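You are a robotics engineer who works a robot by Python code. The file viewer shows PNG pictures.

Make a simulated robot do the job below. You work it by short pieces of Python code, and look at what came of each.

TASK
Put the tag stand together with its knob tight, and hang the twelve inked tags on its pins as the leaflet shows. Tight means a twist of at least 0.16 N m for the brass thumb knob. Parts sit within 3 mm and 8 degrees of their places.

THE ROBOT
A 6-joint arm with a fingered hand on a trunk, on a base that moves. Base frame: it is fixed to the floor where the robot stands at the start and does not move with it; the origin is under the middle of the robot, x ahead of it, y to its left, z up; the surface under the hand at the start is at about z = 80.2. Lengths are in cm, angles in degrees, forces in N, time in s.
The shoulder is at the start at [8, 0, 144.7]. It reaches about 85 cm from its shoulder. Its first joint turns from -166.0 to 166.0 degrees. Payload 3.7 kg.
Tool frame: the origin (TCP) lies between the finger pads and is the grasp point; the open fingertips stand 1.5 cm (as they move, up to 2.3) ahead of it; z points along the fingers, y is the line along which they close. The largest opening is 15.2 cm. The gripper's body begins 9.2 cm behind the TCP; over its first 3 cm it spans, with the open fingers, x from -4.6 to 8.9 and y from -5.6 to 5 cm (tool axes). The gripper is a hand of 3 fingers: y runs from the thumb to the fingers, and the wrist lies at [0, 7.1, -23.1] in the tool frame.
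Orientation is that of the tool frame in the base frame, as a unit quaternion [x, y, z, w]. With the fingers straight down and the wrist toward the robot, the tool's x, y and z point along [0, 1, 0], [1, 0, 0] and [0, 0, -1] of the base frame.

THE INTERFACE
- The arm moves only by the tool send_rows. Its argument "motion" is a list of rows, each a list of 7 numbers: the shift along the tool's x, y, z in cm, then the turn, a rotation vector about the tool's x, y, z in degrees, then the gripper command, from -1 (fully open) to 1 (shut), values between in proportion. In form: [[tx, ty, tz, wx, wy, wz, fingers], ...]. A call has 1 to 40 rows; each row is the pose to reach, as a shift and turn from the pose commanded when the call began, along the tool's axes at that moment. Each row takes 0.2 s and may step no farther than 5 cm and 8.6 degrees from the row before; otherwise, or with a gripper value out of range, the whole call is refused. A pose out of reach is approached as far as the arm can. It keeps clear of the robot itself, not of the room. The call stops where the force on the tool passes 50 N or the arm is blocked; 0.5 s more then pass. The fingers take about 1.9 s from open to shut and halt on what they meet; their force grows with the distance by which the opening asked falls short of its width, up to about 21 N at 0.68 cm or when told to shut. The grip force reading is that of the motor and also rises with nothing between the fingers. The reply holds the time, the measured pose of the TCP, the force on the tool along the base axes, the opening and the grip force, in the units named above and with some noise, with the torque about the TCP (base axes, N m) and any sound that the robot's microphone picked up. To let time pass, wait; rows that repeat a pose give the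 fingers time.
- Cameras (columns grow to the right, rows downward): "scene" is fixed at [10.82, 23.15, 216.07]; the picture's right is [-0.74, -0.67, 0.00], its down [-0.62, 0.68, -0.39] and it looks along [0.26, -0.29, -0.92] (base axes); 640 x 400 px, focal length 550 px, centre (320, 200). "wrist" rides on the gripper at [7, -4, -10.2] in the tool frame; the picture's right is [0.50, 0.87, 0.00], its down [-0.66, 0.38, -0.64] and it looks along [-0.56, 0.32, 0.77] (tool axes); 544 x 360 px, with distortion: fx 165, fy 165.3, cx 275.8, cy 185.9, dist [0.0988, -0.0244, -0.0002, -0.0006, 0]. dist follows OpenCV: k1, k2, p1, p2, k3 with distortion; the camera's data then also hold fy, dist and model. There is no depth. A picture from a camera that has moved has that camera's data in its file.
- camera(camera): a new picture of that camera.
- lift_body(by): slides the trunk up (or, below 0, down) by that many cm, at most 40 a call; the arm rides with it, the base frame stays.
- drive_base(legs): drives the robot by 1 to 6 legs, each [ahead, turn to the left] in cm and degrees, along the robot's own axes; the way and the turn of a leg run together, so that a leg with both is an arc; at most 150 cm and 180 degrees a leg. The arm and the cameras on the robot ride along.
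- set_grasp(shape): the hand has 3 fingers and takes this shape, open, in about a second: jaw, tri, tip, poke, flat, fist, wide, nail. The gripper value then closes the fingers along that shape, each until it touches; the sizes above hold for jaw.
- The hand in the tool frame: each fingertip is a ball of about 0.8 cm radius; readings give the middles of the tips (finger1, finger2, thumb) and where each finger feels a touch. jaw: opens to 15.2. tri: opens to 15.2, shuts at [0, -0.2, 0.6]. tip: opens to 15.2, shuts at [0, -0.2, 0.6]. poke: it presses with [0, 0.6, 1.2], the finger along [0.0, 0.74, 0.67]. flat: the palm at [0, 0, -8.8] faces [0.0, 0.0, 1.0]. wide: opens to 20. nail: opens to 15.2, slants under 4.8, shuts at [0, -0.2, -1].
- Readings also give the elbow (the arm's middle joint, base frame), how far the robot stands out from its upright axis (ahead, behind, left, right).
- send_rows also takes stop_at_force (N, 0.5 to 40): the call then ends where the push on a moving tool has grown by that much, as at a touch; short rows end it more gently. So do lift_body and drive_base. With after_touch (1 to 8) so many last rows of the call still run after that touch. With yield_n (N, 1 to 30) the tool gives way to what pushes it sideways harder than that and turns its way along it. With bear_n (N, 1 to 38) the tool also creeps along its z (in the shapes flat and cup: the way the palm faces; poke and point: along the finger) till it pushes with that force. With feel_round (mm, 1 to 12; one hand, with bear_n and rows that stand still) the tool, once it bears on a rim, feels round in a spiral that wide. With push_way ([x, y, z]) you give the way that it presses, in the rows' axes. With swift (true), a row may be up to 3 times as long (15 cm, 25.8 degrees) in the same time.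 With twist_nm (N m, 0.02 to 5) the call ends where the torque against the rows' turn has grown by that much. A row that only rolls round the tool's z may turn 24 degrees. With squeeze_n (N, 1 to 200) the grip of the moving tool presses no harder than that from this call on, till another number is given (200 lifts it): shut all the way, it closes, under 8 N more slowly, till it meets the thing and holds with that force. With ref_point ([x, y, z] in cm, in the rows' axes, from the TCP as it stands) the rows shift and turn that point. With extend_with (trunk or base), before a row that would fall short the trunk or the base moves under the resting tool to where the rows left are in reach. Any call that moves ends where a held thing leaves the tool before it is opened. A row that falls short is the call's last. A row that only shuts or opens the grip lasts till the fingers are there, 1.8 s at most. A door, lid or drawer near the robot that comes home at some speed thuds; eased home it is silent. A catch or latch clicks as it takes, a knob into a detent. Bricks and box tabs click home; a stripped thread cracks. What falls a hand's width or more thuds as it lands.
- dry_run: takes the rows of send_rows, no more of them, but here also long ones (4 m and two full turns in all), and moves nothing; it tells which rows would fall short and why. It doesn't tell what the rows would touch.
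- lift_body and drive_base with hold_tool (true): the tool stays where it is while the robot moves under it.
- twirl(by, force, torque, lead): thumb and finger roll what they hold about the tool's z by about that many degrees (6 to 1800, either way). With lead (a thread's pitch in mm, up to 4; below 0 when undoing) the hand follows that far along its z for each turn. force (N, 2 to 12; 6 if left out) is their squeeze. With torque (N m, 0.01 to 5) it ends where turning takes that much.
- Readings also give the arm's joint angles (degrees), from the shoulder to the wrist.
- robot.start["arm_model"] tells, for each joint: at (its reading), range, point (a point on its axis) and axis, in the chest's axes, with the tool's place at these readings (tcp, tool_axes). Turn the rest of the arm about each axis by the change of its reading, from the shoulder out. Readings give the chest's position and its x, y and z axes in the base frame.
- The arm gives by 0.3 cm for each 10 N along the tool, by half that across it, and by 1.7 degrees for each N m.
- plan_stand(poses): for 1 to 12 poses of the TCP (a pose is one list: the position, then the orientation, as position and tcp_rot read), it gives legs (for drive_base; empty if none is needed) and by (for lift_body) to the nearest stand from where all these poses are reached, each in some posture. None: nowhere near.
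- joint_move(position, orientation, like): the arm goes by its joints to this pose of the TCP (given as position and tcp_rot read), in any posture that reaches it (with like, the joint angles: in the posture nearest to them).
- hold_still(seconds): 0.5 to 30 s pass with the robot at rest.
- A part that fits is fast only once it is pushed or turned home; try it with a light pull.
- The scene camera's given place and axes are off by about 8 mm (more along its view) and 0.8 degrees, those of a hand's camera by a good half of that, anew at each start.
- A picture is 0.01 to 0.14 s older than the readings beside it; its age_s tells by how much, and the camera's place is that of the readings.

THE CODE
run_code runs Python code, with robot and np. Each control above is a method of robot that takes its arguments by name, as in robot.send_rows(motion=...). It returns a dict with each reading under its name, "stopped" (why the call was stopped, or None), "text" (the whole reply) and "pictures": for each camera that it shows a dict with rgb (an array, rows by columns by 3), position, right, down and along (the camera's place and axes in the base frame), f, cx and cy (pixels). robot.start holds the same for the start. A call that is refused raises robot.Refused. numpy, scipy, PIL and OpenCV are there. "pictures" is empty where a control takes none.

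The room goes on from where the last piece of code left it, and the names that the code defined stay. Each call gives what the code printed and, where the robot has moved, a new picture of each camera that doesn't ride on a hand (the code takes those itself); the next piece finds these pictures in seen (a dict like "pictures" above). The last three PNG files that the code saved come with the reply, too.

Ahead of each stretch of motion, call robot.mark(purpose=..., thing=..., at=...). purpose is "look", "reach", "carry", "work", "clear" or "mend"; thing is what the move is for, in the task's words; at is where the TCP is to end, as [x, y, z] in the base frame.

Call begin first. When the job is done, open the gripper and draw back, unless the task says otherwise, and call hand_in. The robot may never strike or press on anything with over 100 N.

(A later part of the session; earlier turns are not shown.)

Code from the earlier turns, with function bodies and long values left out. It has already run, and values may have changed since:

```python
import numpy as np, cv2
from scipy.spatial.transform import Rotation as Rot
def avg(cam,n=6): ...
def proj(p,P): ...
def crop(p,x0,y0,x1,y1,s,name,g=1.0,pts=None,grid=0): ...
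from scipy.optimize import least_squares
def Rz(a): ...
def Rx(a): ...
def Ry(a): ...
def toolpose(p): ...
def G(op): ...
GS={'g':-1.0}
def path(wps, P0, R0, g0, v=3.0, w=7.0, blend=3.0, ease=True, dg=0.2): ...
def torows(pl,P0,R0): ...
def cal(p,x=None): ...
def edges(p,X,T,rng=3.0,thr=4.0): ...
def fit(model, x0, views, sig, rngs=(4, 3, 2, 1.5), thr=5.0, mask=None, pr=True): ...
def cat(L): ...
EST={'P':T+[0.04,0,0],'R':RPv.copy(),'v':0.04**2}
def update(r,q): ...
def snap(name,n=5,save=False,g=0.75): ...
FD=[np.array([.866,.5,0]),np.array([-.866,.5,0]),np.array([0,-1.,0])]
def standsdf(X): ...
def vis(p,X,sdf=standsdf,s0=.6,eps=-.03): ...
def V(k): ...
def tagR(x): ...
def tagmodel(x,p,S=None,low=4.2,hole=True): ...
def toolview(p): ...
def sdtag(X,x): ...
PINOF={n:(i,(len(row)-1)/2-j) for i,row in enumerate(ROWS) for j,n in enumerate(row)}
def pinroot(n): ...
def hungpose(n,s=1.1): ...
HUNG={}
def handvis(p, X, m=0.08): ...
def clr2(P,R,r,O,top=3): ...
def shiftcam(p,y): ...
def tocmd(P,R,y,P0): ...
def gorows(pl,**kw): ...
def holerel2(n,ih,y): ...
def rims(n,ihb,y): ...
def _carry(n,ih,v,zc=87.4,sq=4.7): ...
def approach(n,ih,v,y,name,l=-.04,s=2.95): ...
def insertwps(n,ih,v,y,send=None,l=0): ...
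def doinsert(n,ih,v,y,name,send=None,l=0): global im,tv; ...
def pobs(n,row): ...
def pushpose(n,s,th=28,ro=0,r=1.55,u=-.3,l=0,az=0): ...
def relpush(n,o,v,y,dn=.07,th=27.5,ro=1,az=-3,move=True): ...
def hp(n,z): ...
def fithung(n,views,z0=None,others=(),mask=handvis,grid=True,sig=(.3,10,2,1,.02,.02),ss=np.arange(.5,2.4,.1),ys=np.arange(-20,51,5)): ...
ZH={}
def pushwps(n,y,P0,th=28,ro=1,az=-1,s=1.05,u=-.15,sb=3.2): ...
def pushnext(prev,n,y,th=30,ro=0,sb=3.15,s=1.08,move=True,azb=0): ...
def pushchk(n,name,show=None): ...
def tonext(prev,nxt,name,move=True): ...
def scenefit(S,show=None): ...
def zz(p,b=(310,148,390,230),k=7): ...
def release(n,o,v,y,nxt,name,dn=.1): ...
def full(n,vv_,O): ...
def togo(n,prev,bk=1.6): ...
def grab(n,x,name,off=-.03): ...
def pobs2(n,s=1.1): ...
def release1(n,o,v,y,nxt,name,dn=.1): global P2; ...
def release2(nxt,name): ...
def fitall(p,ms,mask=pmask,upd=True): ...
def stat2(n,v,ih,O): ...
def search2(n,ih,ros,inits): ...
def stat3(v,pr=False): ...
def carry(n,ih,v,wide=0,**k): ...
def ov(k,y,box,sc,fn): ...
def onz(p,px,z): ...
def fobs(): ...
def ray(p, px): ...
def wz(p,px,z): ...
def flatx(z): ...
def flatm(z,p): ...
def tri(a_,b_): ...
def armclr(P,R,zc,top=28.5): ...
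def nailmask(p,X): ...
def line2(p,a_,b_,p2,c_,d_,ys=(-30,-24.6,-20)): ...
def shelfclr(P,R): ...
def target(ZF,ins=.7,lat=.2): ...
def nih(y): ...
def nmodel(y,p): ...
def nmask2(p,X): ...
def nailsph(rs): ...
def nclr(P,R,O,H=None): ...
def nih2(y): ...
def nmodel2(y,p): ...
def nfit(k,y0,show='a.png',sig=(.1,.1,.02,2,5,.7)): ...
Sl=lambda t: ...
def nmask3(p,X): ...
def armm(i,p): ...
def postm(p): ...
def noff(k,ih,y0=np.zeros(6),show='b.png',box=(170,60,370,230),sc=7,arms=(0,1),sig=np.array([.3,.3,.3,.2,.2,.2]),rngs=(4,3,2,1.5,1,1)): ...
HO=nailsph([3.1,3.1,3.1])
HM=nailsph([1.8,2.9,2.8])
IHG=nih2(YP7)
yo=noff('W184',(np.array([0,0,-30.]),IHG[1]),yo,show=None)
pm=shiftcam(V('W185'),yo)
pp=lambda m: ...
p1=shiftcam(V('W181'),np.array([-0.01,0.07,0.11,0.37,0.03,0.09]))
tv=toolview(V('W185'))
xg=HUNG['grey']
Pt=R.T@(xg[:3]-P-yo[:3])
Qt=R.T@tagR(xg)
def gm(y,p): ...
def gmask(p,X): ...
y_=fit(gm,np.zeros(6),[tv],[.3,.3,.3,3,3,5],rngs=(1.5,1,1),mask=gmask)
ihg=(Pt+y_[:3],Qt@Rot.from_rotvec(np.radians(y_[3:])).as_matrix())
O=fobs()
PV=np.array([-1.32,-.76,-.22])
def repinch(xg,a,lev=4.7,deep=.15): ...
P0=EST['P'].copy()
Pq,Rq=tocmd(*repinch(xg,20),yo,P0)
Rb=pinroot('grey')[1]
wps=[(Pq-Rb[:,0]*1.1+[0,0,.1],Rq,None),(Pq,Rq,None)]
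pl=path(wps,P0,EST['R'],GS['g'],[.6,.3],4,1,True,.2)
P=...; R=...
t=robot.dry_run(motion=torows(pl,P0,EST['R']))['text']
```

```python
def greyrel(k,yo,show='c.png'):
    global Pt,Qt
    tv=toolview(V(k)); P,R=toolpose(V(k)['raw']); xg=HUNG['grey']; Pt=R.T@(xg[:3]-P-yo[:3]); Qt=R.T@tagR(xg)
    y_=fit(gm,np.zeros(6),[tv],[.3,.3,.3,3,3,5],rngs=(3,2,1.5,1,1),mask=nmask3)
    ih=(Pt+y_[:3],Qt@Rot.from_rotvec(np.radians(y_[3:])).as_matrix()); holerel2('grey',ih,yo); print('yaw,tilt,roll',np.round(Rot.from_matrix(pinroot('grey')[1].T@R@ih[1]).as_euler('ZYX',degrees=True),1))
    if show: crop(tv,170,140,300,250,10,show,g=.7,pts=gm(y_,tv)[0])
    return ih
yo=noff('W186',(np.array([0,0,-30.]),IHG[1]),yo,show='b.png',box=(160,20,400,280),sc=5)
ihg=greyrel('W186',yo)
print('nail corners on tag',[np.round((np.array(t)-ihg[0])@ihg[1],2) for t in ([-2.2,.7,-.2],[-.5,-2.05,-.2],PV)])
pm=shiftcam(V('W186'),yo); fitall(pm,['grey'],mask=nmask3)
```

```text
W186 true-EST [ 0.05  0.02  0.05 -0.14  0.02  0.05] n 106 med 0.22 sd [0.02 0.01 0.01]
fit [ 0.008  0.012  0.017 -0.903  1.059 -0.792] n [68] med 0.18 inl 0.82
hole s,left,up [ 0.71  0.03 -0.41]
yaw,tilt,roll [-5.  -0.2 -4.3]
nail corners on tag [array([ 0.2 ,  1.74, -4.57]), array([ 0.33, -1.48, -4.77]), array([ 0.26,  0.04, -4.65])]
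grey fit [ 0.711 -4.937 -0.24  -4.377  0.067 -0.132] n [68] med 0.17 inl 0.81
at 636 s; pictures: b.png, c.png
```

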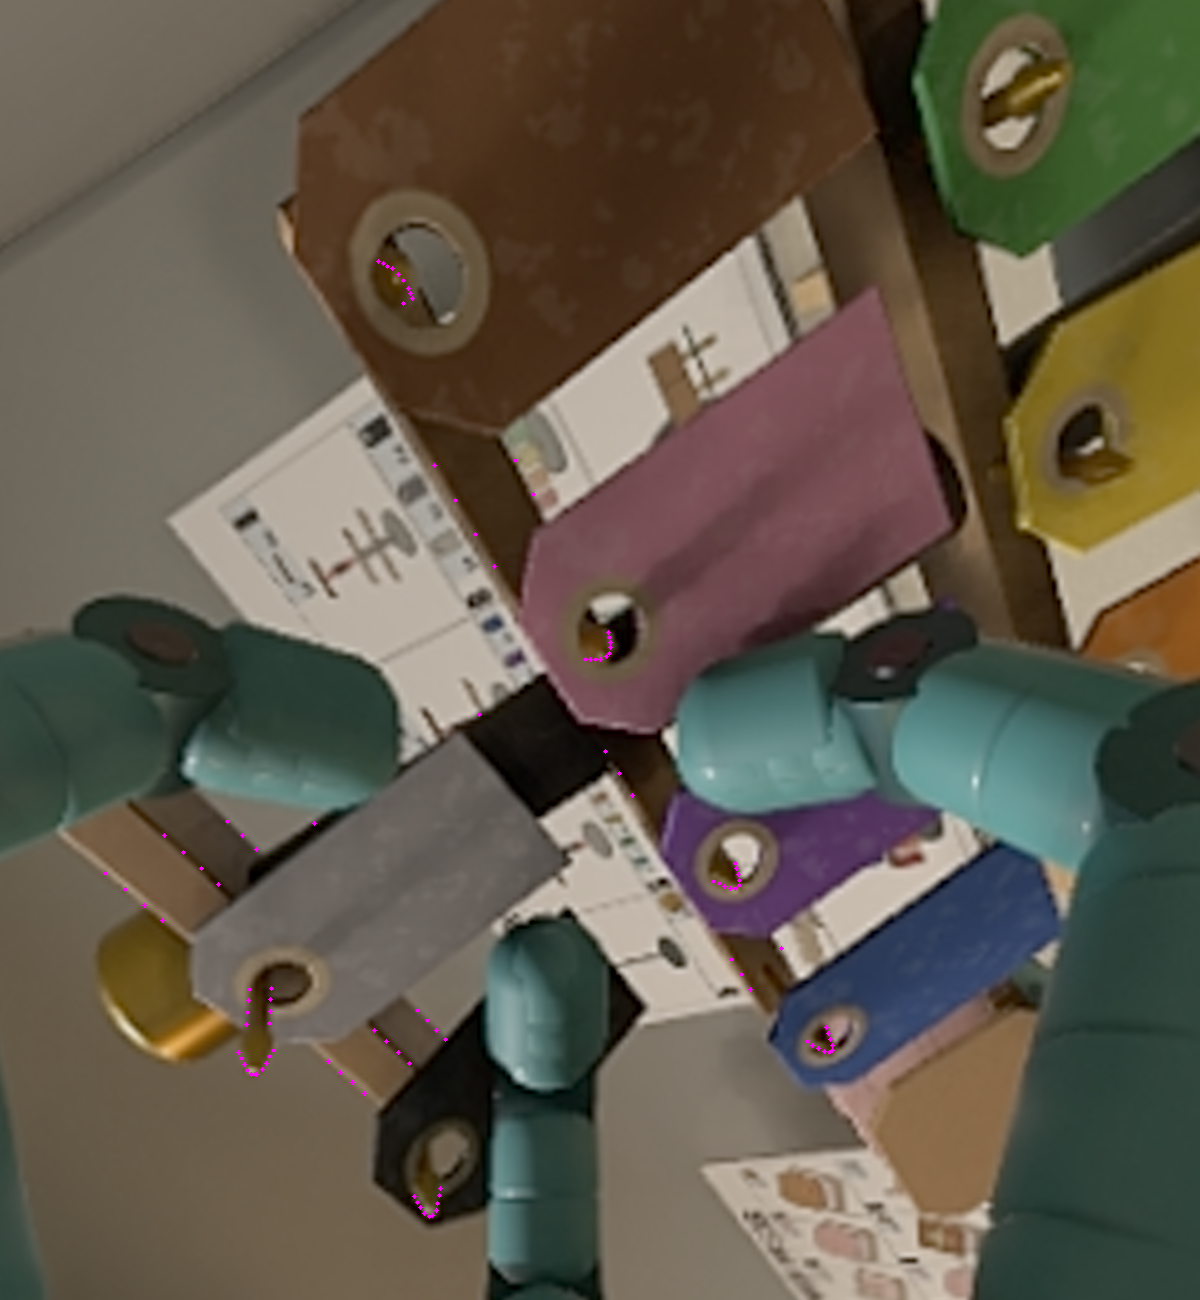

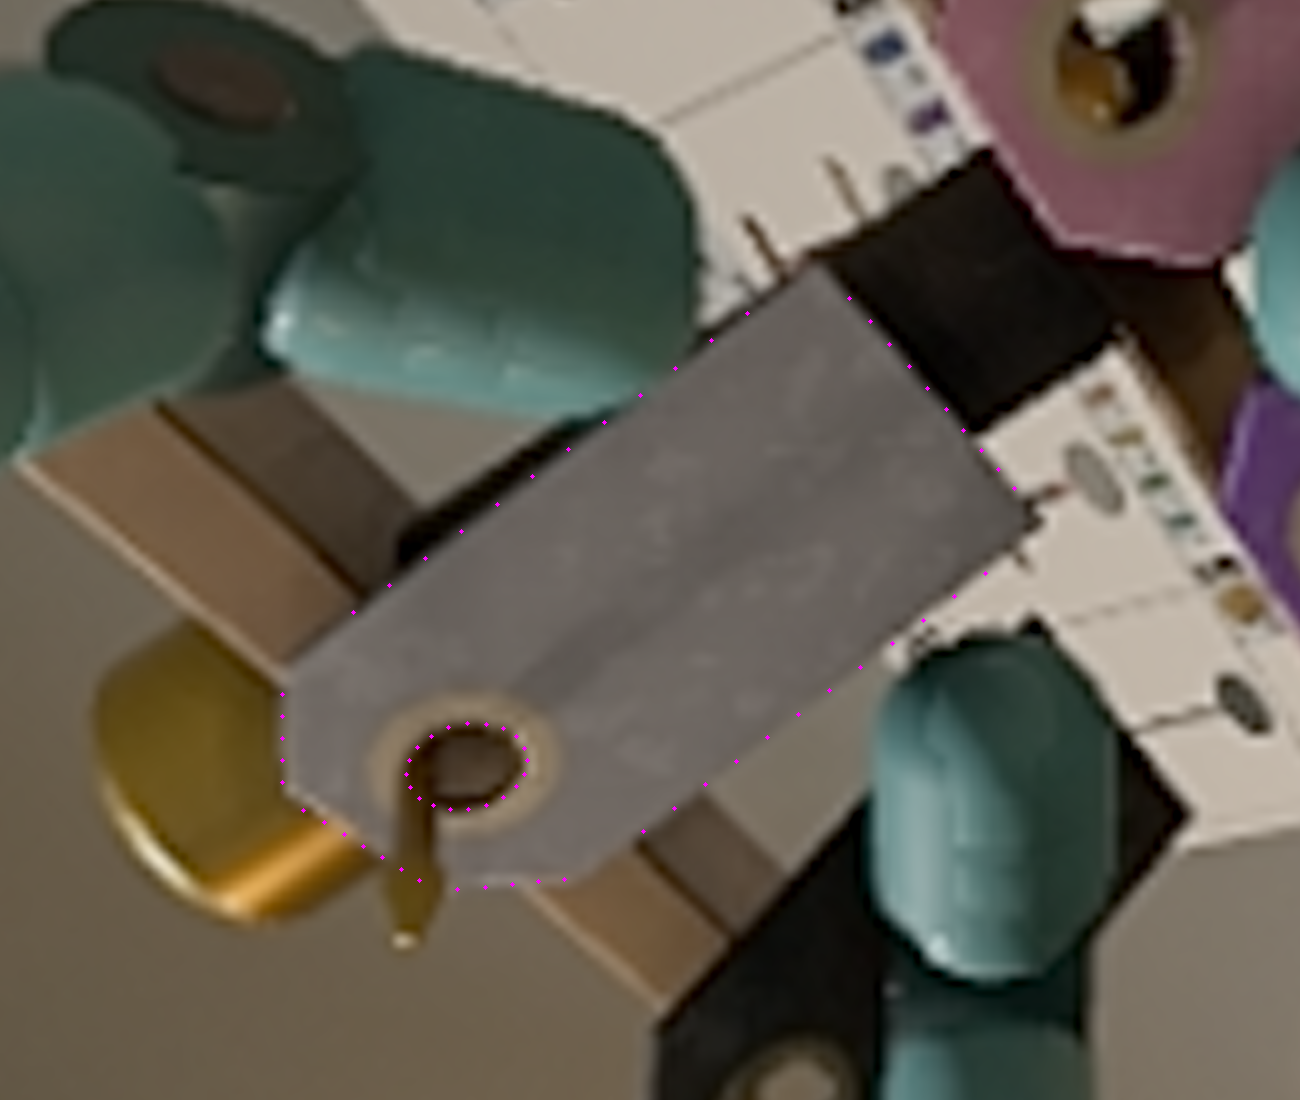

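```python
r=robot.send_rows(motion=[[0,0,0,0,0,0,G(3.0)]]*6,squeeze_n=3); GS['g']=G(3.0); update(r,.02)
p=snap('W187',6); ihg=greyrel('W187',yo)
```

```text
stopped None | P [ 39.4  -22.28  98.67] inn [-0.06 -0.05  0.04] [-0.16  0.02 -0.01] F [-0.5, -0.5, 0.4] M [-0.03, -0.01, 0.03] op 3.32 gf 3.1 q [106, 32, 125, 13, -65, -132] chest [-3.7, 14.21, 107.05]
   mean force: [0.06, -0.13, 0.3] | fingertips: [[1.83, 1.09, -1.14], [-2.2, 1.29, -0.93], [0.0, -2.73, -0.92]] | touch: [-, [-1.94, 0.59, -0.1], [-0.49, -2.28, -0.13]]
fit [ 0.047 -0.063  0.006 -0.463 -0.358  0.304] n [63] med 0.16 inl 0.81
hole s,left,up [ 0.71 -0.04 -0.42]
yaw,tilt,roll [-4.6 -0.6 -4.8]
at 638 s; pictures: scene, c.png
```

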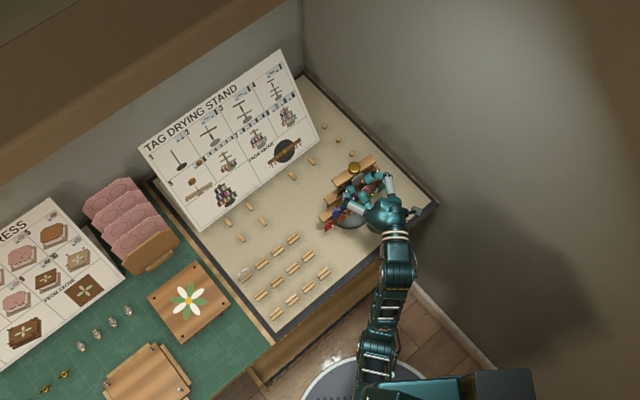

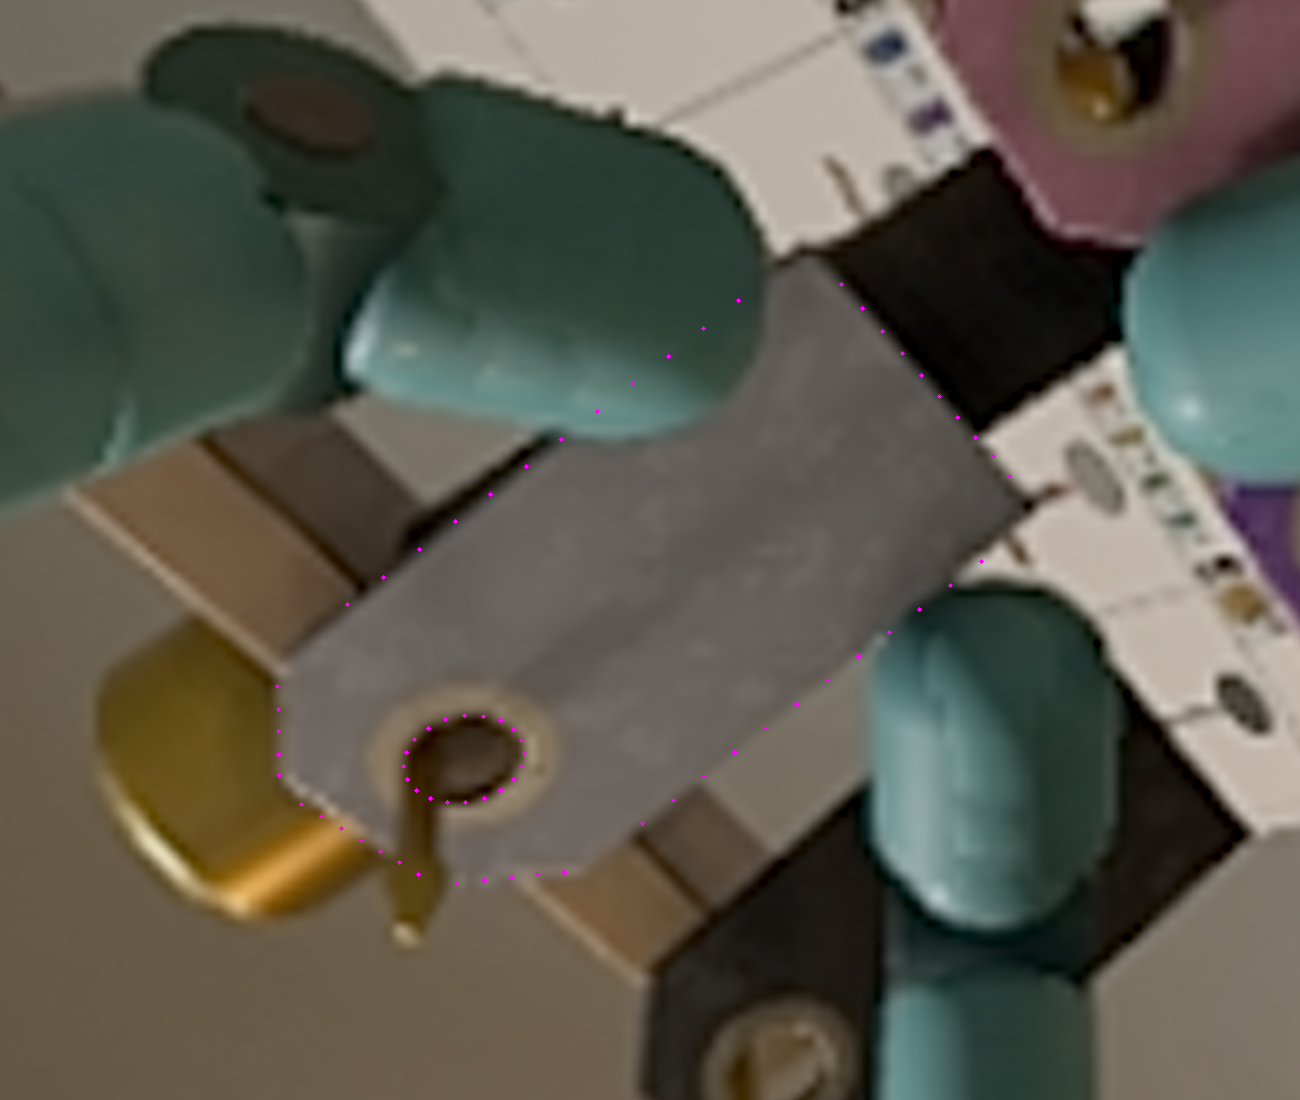

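```python
print([np.round((np.array(t)-ihg[0])@ihg[1],2) for t in ([-1.94,.59,-.1],[-.49,-2.28,-.13])])
def lossolve(n,k,ih,yo):
    p=shiftcam(V(k),yo); P,R=toolpose(V(k)['raw']); h_=P+yo[:3]+R@(ih[0]+ih[1]@[0,0,-1.03]); a,Rb=pinroot(n); c_=Rb.T@(p['position']-a); d=Rb.T@(h_-a)-c_
    for f_ in(1,1.01,1.02): print('  scale',f_,np.round((c_+d*f_)*[-1,1,1],2))
lossolve('grey','W187',ihg,yo)
P0=EST['P'].copy(); R0=EST['R'].copy(); Rb=pinroot('grey')[1]
robot.mark(purpose='work',thing='grey tag',at=[float(x) for x in P0-Rb[:,0]*.5])
r=gorows([(P0+Rb@d,R0,GS['g']) for d in([-.03,0,.12],[-.2,0,.14],[-.38,0,.13],[-.48,0,.08],[-.48,0,0.0])])
p=snap('W188',6); yo=noff('W188',(np.array([0,0,-30.]),IHG[1]),yo,show=None); HUNG['grey'][:3]-=Rb[:,0]*.48; ihg=greyrel('W188',yo); lossolve('grey','W188',ihg,yo)
```

```text
[array([ 0.21,  1.61, -4.73]), array([ 0.39, -1.6 , -4.7 ])]
  scale 1 [ 0.71 -0.05 -0.42]
  scale 1.01 [ 0.59  0.01 -0.36]
  scale 1.02 [ 0.48  0.08 -0.31]
stopped None | P [ 38.92 -22.18  98.67] inn [-0.05 -0.03  0.01] [-0.05 -0.05 -0.05] F [0.1, 0.1, 0.8] M [-0.01, 0.01, -0.03] op 3.32 gf 2.7 q [106, 32, 126, 14, -65, -132] chest [-3.71, 14.23, 107.05]
   fingertips: [[1.83, 1.09, -1.14], [-2.2, 1.29, -0.93], [0.0, -2.73, -0.92]] | touch: [-, [-2.0, 0.49, -0.13], [-0.45, -2.25, -0.21]]
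W188 true-EST [-0.07  0.13  0.1  -0.03  0.13  0.02] n 108 med 0.31 sd [0.02 0.01 0.01]
fit [-0.015 -0.052 -0.08  -0.026  0.186 -0.078] n [65] med 0.15 inl 0.82
hole s,left,up [ 1.25  0.01 -0.35]
yaw,tilt,roll [-5.  -0.1 -4.4]
  scale 1 [ 1.26  0.   -0.35]
  scale 1.01 [ 1.14  0.07 -0.29]
  scale 1.02 [ 1.03  0.13 -0.24]
at 640 s; pictures: scene, c.png
```

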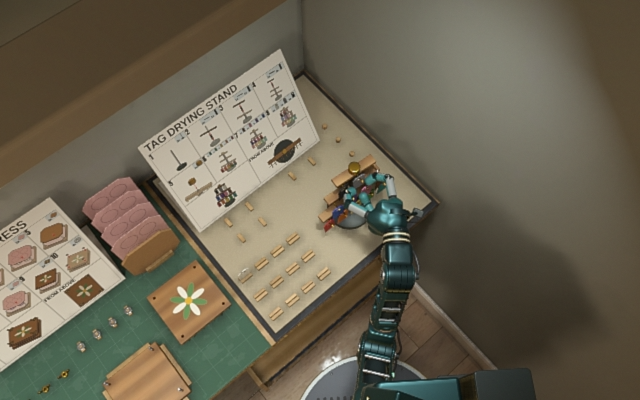

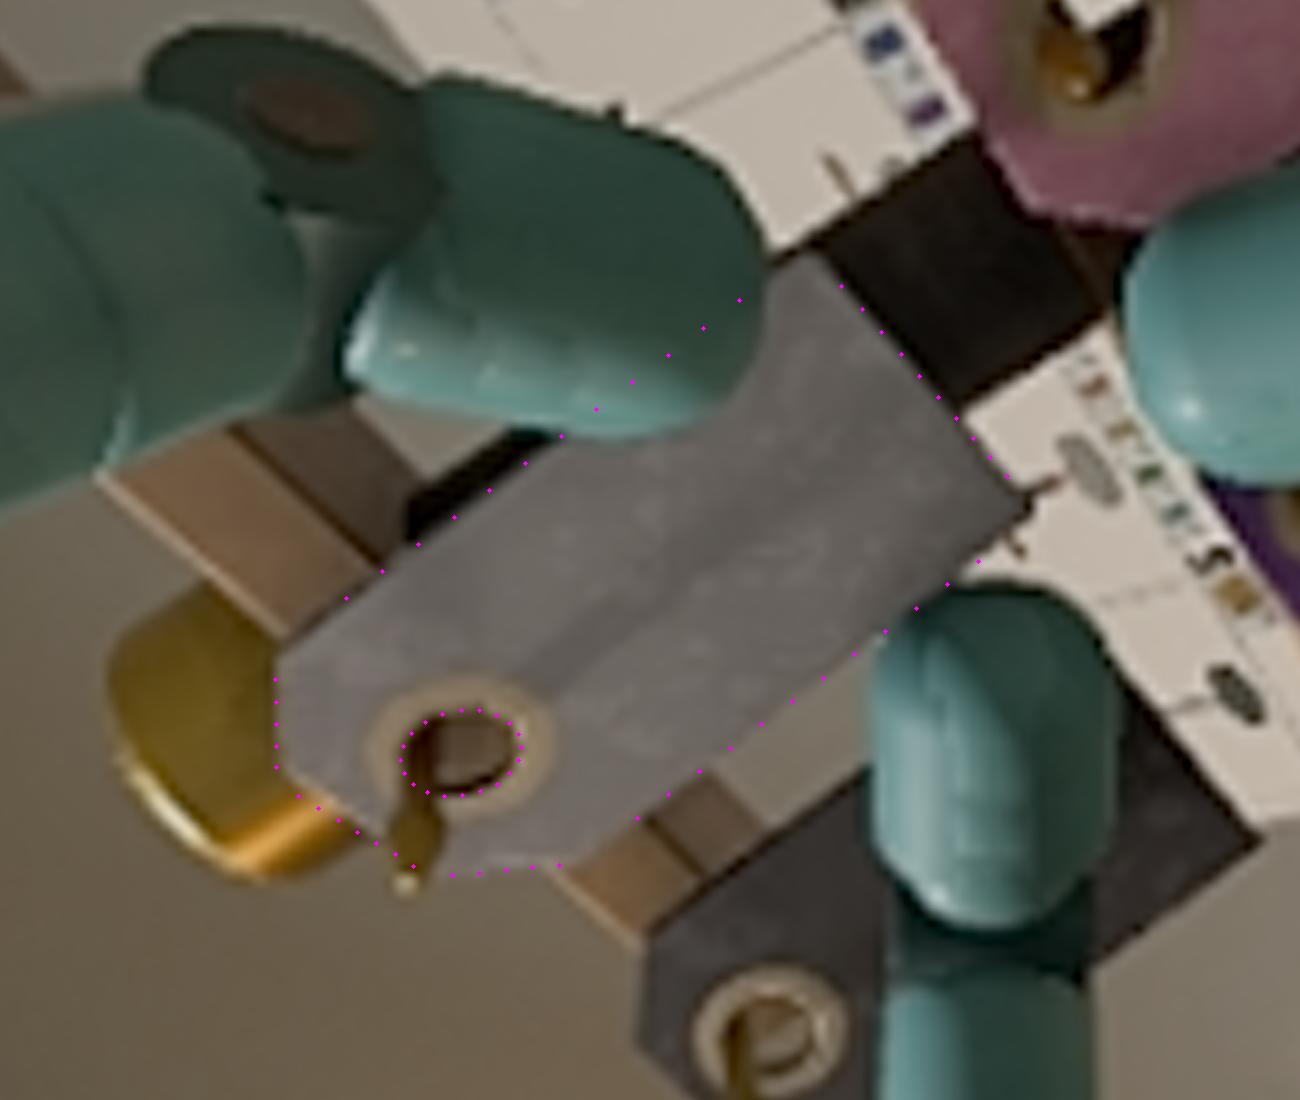

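```python
P0=EST['P'].copy(); R0=EST['R'].copy()
RLV=np.c_[[1,0,0],[0,1,0],[0,0,1.]]@nih2([0,0,0,-150,0,0])[1].T
def pushpose2(n,s,pitch=10,u=-.2,l=0,az=0,r=1.55):
    a,Rb=pinroot(n); R=Rb@Rz(az)@Ry(pitch)@RLV; mid=R@((FD[1]+FD[2])/2*r+[0,0,.6]); return a+Rb@[-(s+.875),l,u]-mid,R
Pb,Rb_=pushpose2('black',5.6,10); Pb=Pb+Rb@[0,-1.5,-1.0]; print(np.round(Pb,2),np.round(Rb_[:,2],2),np.degrees(Rot.from_matrix(Rb_@R0.T).magnitude()))
HUNG['grey']=hungpose('grey',1.1); O=fobs()
print('open tip hand',clr2(Pb,Rb_,8.4,O,3),clr2(Pb+Rb_[:,2]*1.0,Rb_,5.5,O,3))
for n in ['black','blue','purple','pink','brown','teal','yellow']:
    pt=20 if PINOF[n][0]==2 else 10; P,R=pushpose2(n,1.05,pt); O2=dict(O); O2.pop(n); print(n,np.round(P,1),armclr(P,R,107.05,25.3)[0],armclr(P-pinroot(n)[1][:,0]*2,R,107.05,25.3)[0],clr2(P,R,1.55,O2,4))
```

```text
[ 33.92 -17.72 102.38] [ 0.96 -0.22 -0.17] 10.41044807249479
open tip hand [(3.2, 'pins/thumb'), (5.1, 'grey/thumb'), (5.17, 'purple/f1')] [(2.47, 'pins/thumb'), (2.77, 'black/f2'), (3.22, 'grey/thumb')]
black [ 38.7 -17.3 103.4] [104, 30, 135, 13, -66, -123] [107, 29, 138, 16, -68, -123] [(0.3, 'pins/thumb'), (0.75, 'grey/thumb'), (1.13, 'stand/thumb'), (2.71, 'blue/f1')]
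blue [ 39.1 -15.2  96.1] [103, 17, 134, 15, -51, -127] [106, 15, 137, 18, -53, -128] [(0.18, 'purple/thumb'), (0.3, 'pins/thumb'), (1.08, 'black/thumb'), (1.13, 'stand/thumb')]
purple [ 38.2 -19.5  96.1] [108, 21, 127, 23, -49, -132] [111, 19, 130, 26, -51, -133] [(0.19, 'blue/f2'), (0.2, 'pink/thumb'), (0.3, 'pins/thumb'), (0.98, 'black/f2')]
pink [ 37.3 -23.8  96.1] [112, 25, 119, 30, -47, -137] [115, 24, 122, 33, -49, -138] [(0.29, 'brown/thumb'), (0.3, 'pins/thumb'), (0.38, 'purple/f2'), (1.13, 'stand/thumb')]
brown [ 36.5 -28.1  96.1] [116, 29, 110, 37, -44, -143] [118, 28, 112, 39, -46, -144] [(0.3, 'pins/thumb'), (0.42, 'pink/f2'), (1.13, 'stand/f2'), (2.42, 'grey/f2')]
teal [ 36.4 -30.6  89.1] [118, 31, 99, 44, -47, -158] [120, 30, 101, 47, -49, -159] [(0.3, 'pins/thumb'), (0.51, 'green/f2'), (0.59, 'brown/f2'), (1.13, 'stand/f2')]
yellow [ 37.6 -21.9  89.1] [112, 21, 118, 32, -51, -146] [114, 19, 120, 35, -53, -147] [(0.3, 'pins/thumb'), (0.44, 'pink/thumb'), (0.57, 'purple/f2'), (0.66, 'green/thumb')]
at 640 s; pictures: none, as the robot has not moved
```

```python
P0=EST['P'].copy(); R0=EST['R'].copy(); Rb=pinroot('grey')[1]; g=G(4.6)
robot.mark(purpose='clear',thing='grey tag',at=[float(x) for x in Pb])
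r=robot.send_rows(motion=[[0,0,0,0,0,0,g]]); GS['g']=g; update(r,.02)
if r['grasp_force']<1 and r['opening']>4.4:
    P0=EST['P'].copy(); R0=EST['R'].copy()
    pl=path([(P0-Rb[:,0]*1.2,R0,None),(P0-Rb[:,0]*3.2+[0,0,.3],R0,None),(Pb,Rb_,None)],P0,R0,g,[.4,.9,1.8],5,1.5,True,.2)
    print([nclr(P+yo[:3],R,O,HO)[0] for P,R,_ in pl]); t=robot.dry_run(motion=torows(pl,P0,R0))['text']; print(t)
    if t.startswith('every'):
        r=gorows(pl); r=robot.set_grasp(shape='tip'); GS['g']=-1.; update(r,.03)
        p=snap('W189',8,True)
```

```text
stopped None | P [ 38.91 -22.16  98.65] inn [-0.03  0.06 -0.07] [ 0.01  0.12 -0.05] F [1.7, -0.6, 0.3] M [0.0, -0.02, 0.03] op 4.7 gf 0.1 q [106, 32, 126, 14, -65, -132] chest [-3.69, 14.21, 107.05]
   mean force: [0.15, -0.15, 0.33] | fingertips: [[2.58, 1.48, -0.97], [-2.59, 1.62, -0.92], [-0.01, -3.17, -0.94]]
[('black', (-0.78, 1)), ('black', (-0.44, 1)), ('black', (-0.06, 1)), ('black', (0.46, 1)), ('black', (1.24, 1)), ('black', (2.1, 1)), ('pins', (2.84, 1)), ('pins', (3.65, 1)), ('pins', (4.37, 2)), ('pins', (4.68, 2))]
every row is in reach
fingertips at the last pose, as now bent (base frame): [[32.5, -17.4, 99.6], [33.9, -14.9, 104.1], [32.7, -20.3, 104.1]]
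stopped None | P [ 34.   -17.72 102.45] inn [ 0.16 -0.    0.15] [-0.02  0.08 -0.24] F [-0.1, -0.2, 0.7] M [0.0, 0.01, -0.02] op 4.72 gf 0.0 q [113, 28, 139, 22, -67, -125] chest [-3.69, 14.21, 107.05]
   fingertips: [[2.71, 1.48, -1.05], [-2.59, 1.62, -0.92], [-0.01, -3.17, -0.94]]
stopped None | P [ 34.04 -17.72 102.48] inn [ 0.09 -0.01  0.06] [-0.    0.04 -0.09] F [0.1, -0.8, -0.8] M [-0.01, 0.0, -0.01] op 14.42 gf 0.2 q [113, 28, 139, 22, -67, -125] chest [-3.69, 14.21, 107.05]
   fingertips: [[7.15, 4.2, 0.64], [-7.15, 4.19, 0.63], [0.03, -8.36, 0.61]]
at 644 s; pictures: scene, W189.png
```

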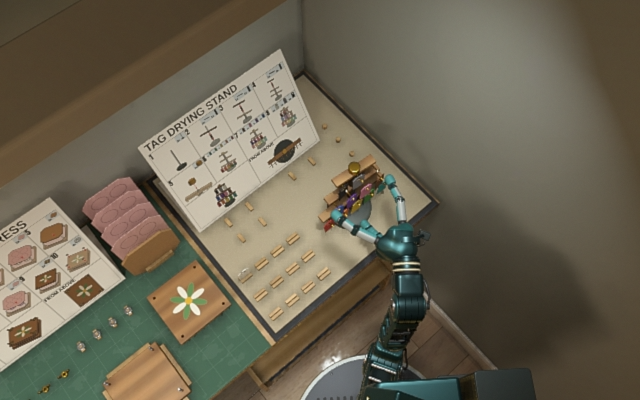

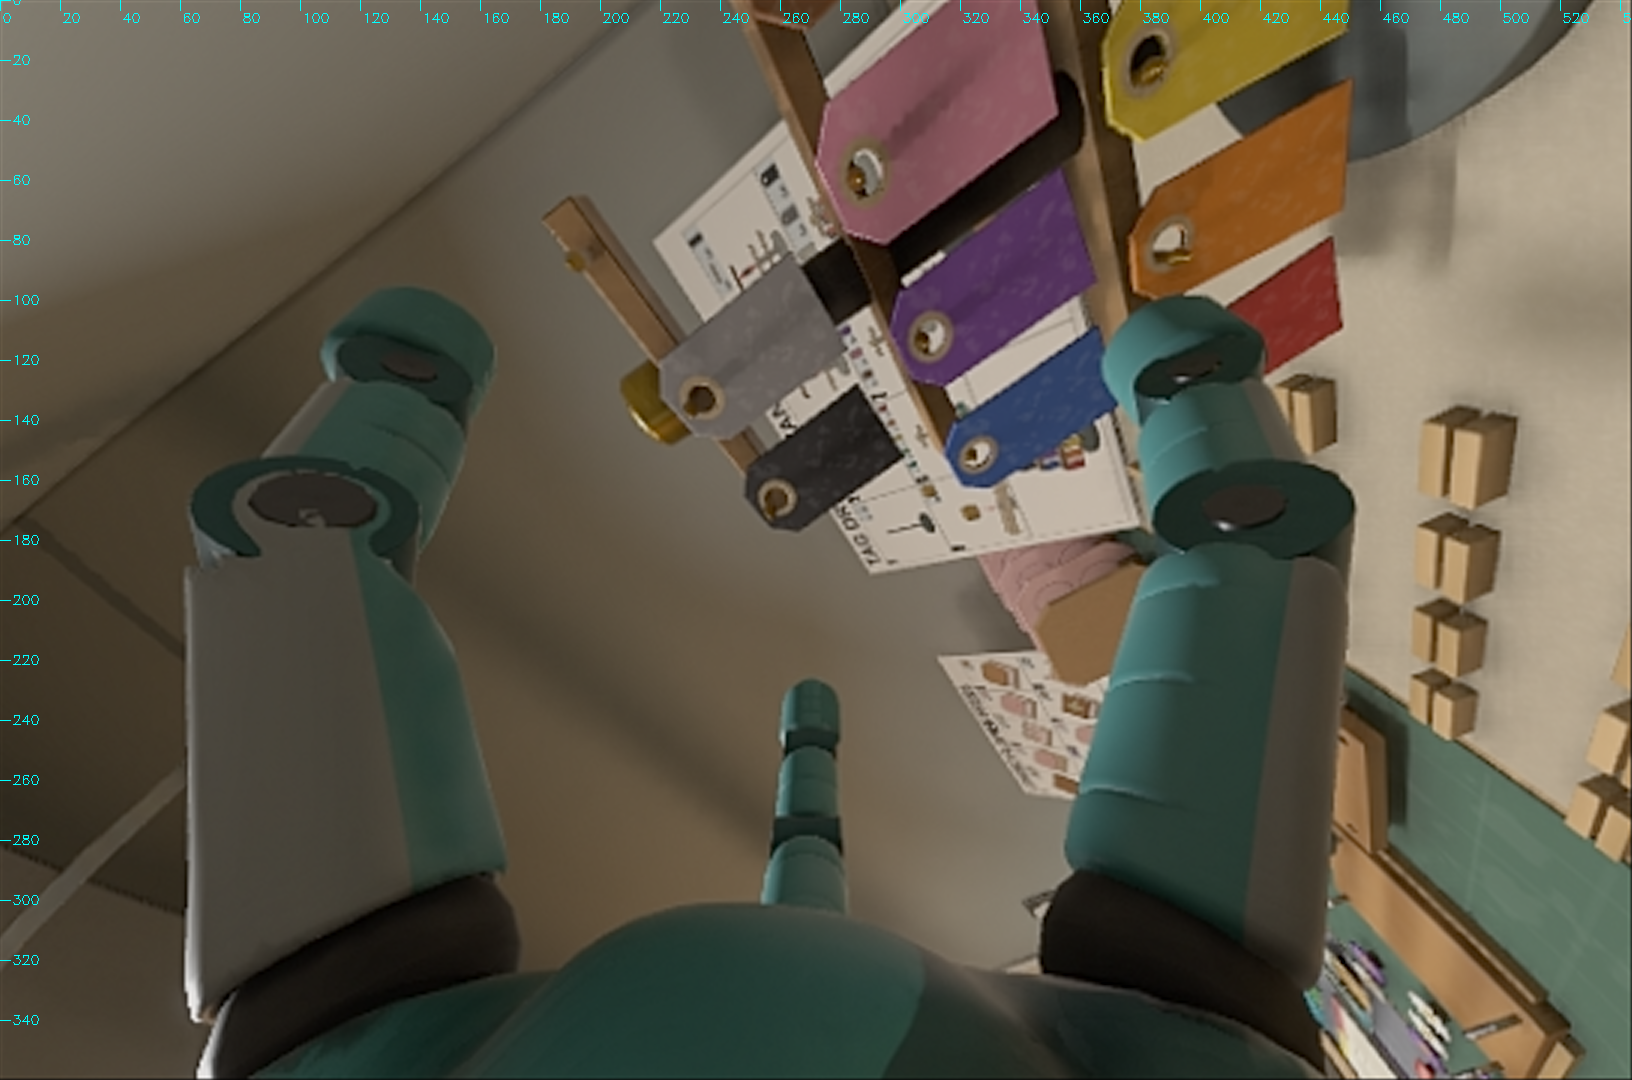

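```python
def noff2(k,y0=np.zeros(6),mask=handvis,show=None,box=(160,0,460,280),sc=5,arms=(0,1,2),sig=np.array([.3,.3,.3,.2,.2,.2]),rngs=(3,2,1.5,1,1)):
    p0=V(k); X,T=cat([armm(i,p0) for i in arms]+[postm(p0)]); y=y0.copy()
    sdf=lambda Y:np.minimum.reduce([standsdf(Y)]+[sdtag(Y,t)-.2 for t in HUNG.values()]); v0=vis(p0,X,sdf)&mask(p0,X)
    for rg in rngs:
        p=shiftcam(p0,y); e,n_,ok=edges(p,X,T,rg,3); ok&=v0
        def f(y): r=((proj(shiftcam(p0,y),X)-e)*n_).sum(1)[ok]/.3; return np.r_[np.sign(r)*np.sqrt(np.log1p(r*r))*.6,y/sig]
        s=least_squares(f,y,x_scale=sig); y=s.x
    r_=((proj(shiftcam(p0,y),X)-e)*n_).sum(1)[ok]; print(k,'true-EST',np.round(y,2),'n',ok.sum(),'med',np.round(np.median(np.abs(r_)),2),'sd',np.round(np.sqrt(np.diag(np.linalg.inv(s.jac.T@s.jac)))[:3],2))
    if show: crop(shiftcam(p0,y),*box,sc,show,g=.7,pts=X[ok])
    return y
yo=noff2('W189',np.array([0,.05,.05,0,0,0]),show='b.png'); pm=shiftcam(V('W189'),yo)
ZH['grey']=np.array([1.15,-3,0,-3,0,0.]); ZH['black'][:2]=[1.6,3]
fitall(pm,['grey','black','blue','purple','pink','orange'],mask=handvis)
crop(pm,170,20,400,190,6.5,'c.png',g=.7,pts=np.vstack([tagmodel(HUNG[m],pm,low=5.75)[0] for m in('grey','black','blue','pink','purple')]))
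crop(cal(avg('scene',6)),305,150,395,245,12,'s.png',g=.7)
```

```text
W189 true-EST [ 0.19  0.03  0.03  0.02 -0.17 -0.04] n 190 med 0.37 sd [0.03 0.02 0.02]
grey fit [ 1.145 -6.041 -0.616 -3.746  0.091 -0.082] n [70] med 0.17 inl 0.9
black fit [ 1.008  6.482  0.43  -5.321  0.174 -0.094] n [68] med 0.16 inl 0.71
blue fit [ 2.043 -5.273 -0.86  -3.319  0.098  0.086] n [65] med 0.17 inl 0.86
purple fit [ 1.722  9.231  1.825 -3.776  0.115  0.039] n [70] med 0.22 inl 0.71
pink fit [ 1.478  0.84   2.321 -0.696  0.069  0.001] n [64] med 0.11 inl 0.91
orange fit [ 1.052 -0.225  0.738  4.503 -0.09  -0.102] n [60] med 0.18 inl 0.78
at 644 s; pictures: b.png, c.png, s.png
```

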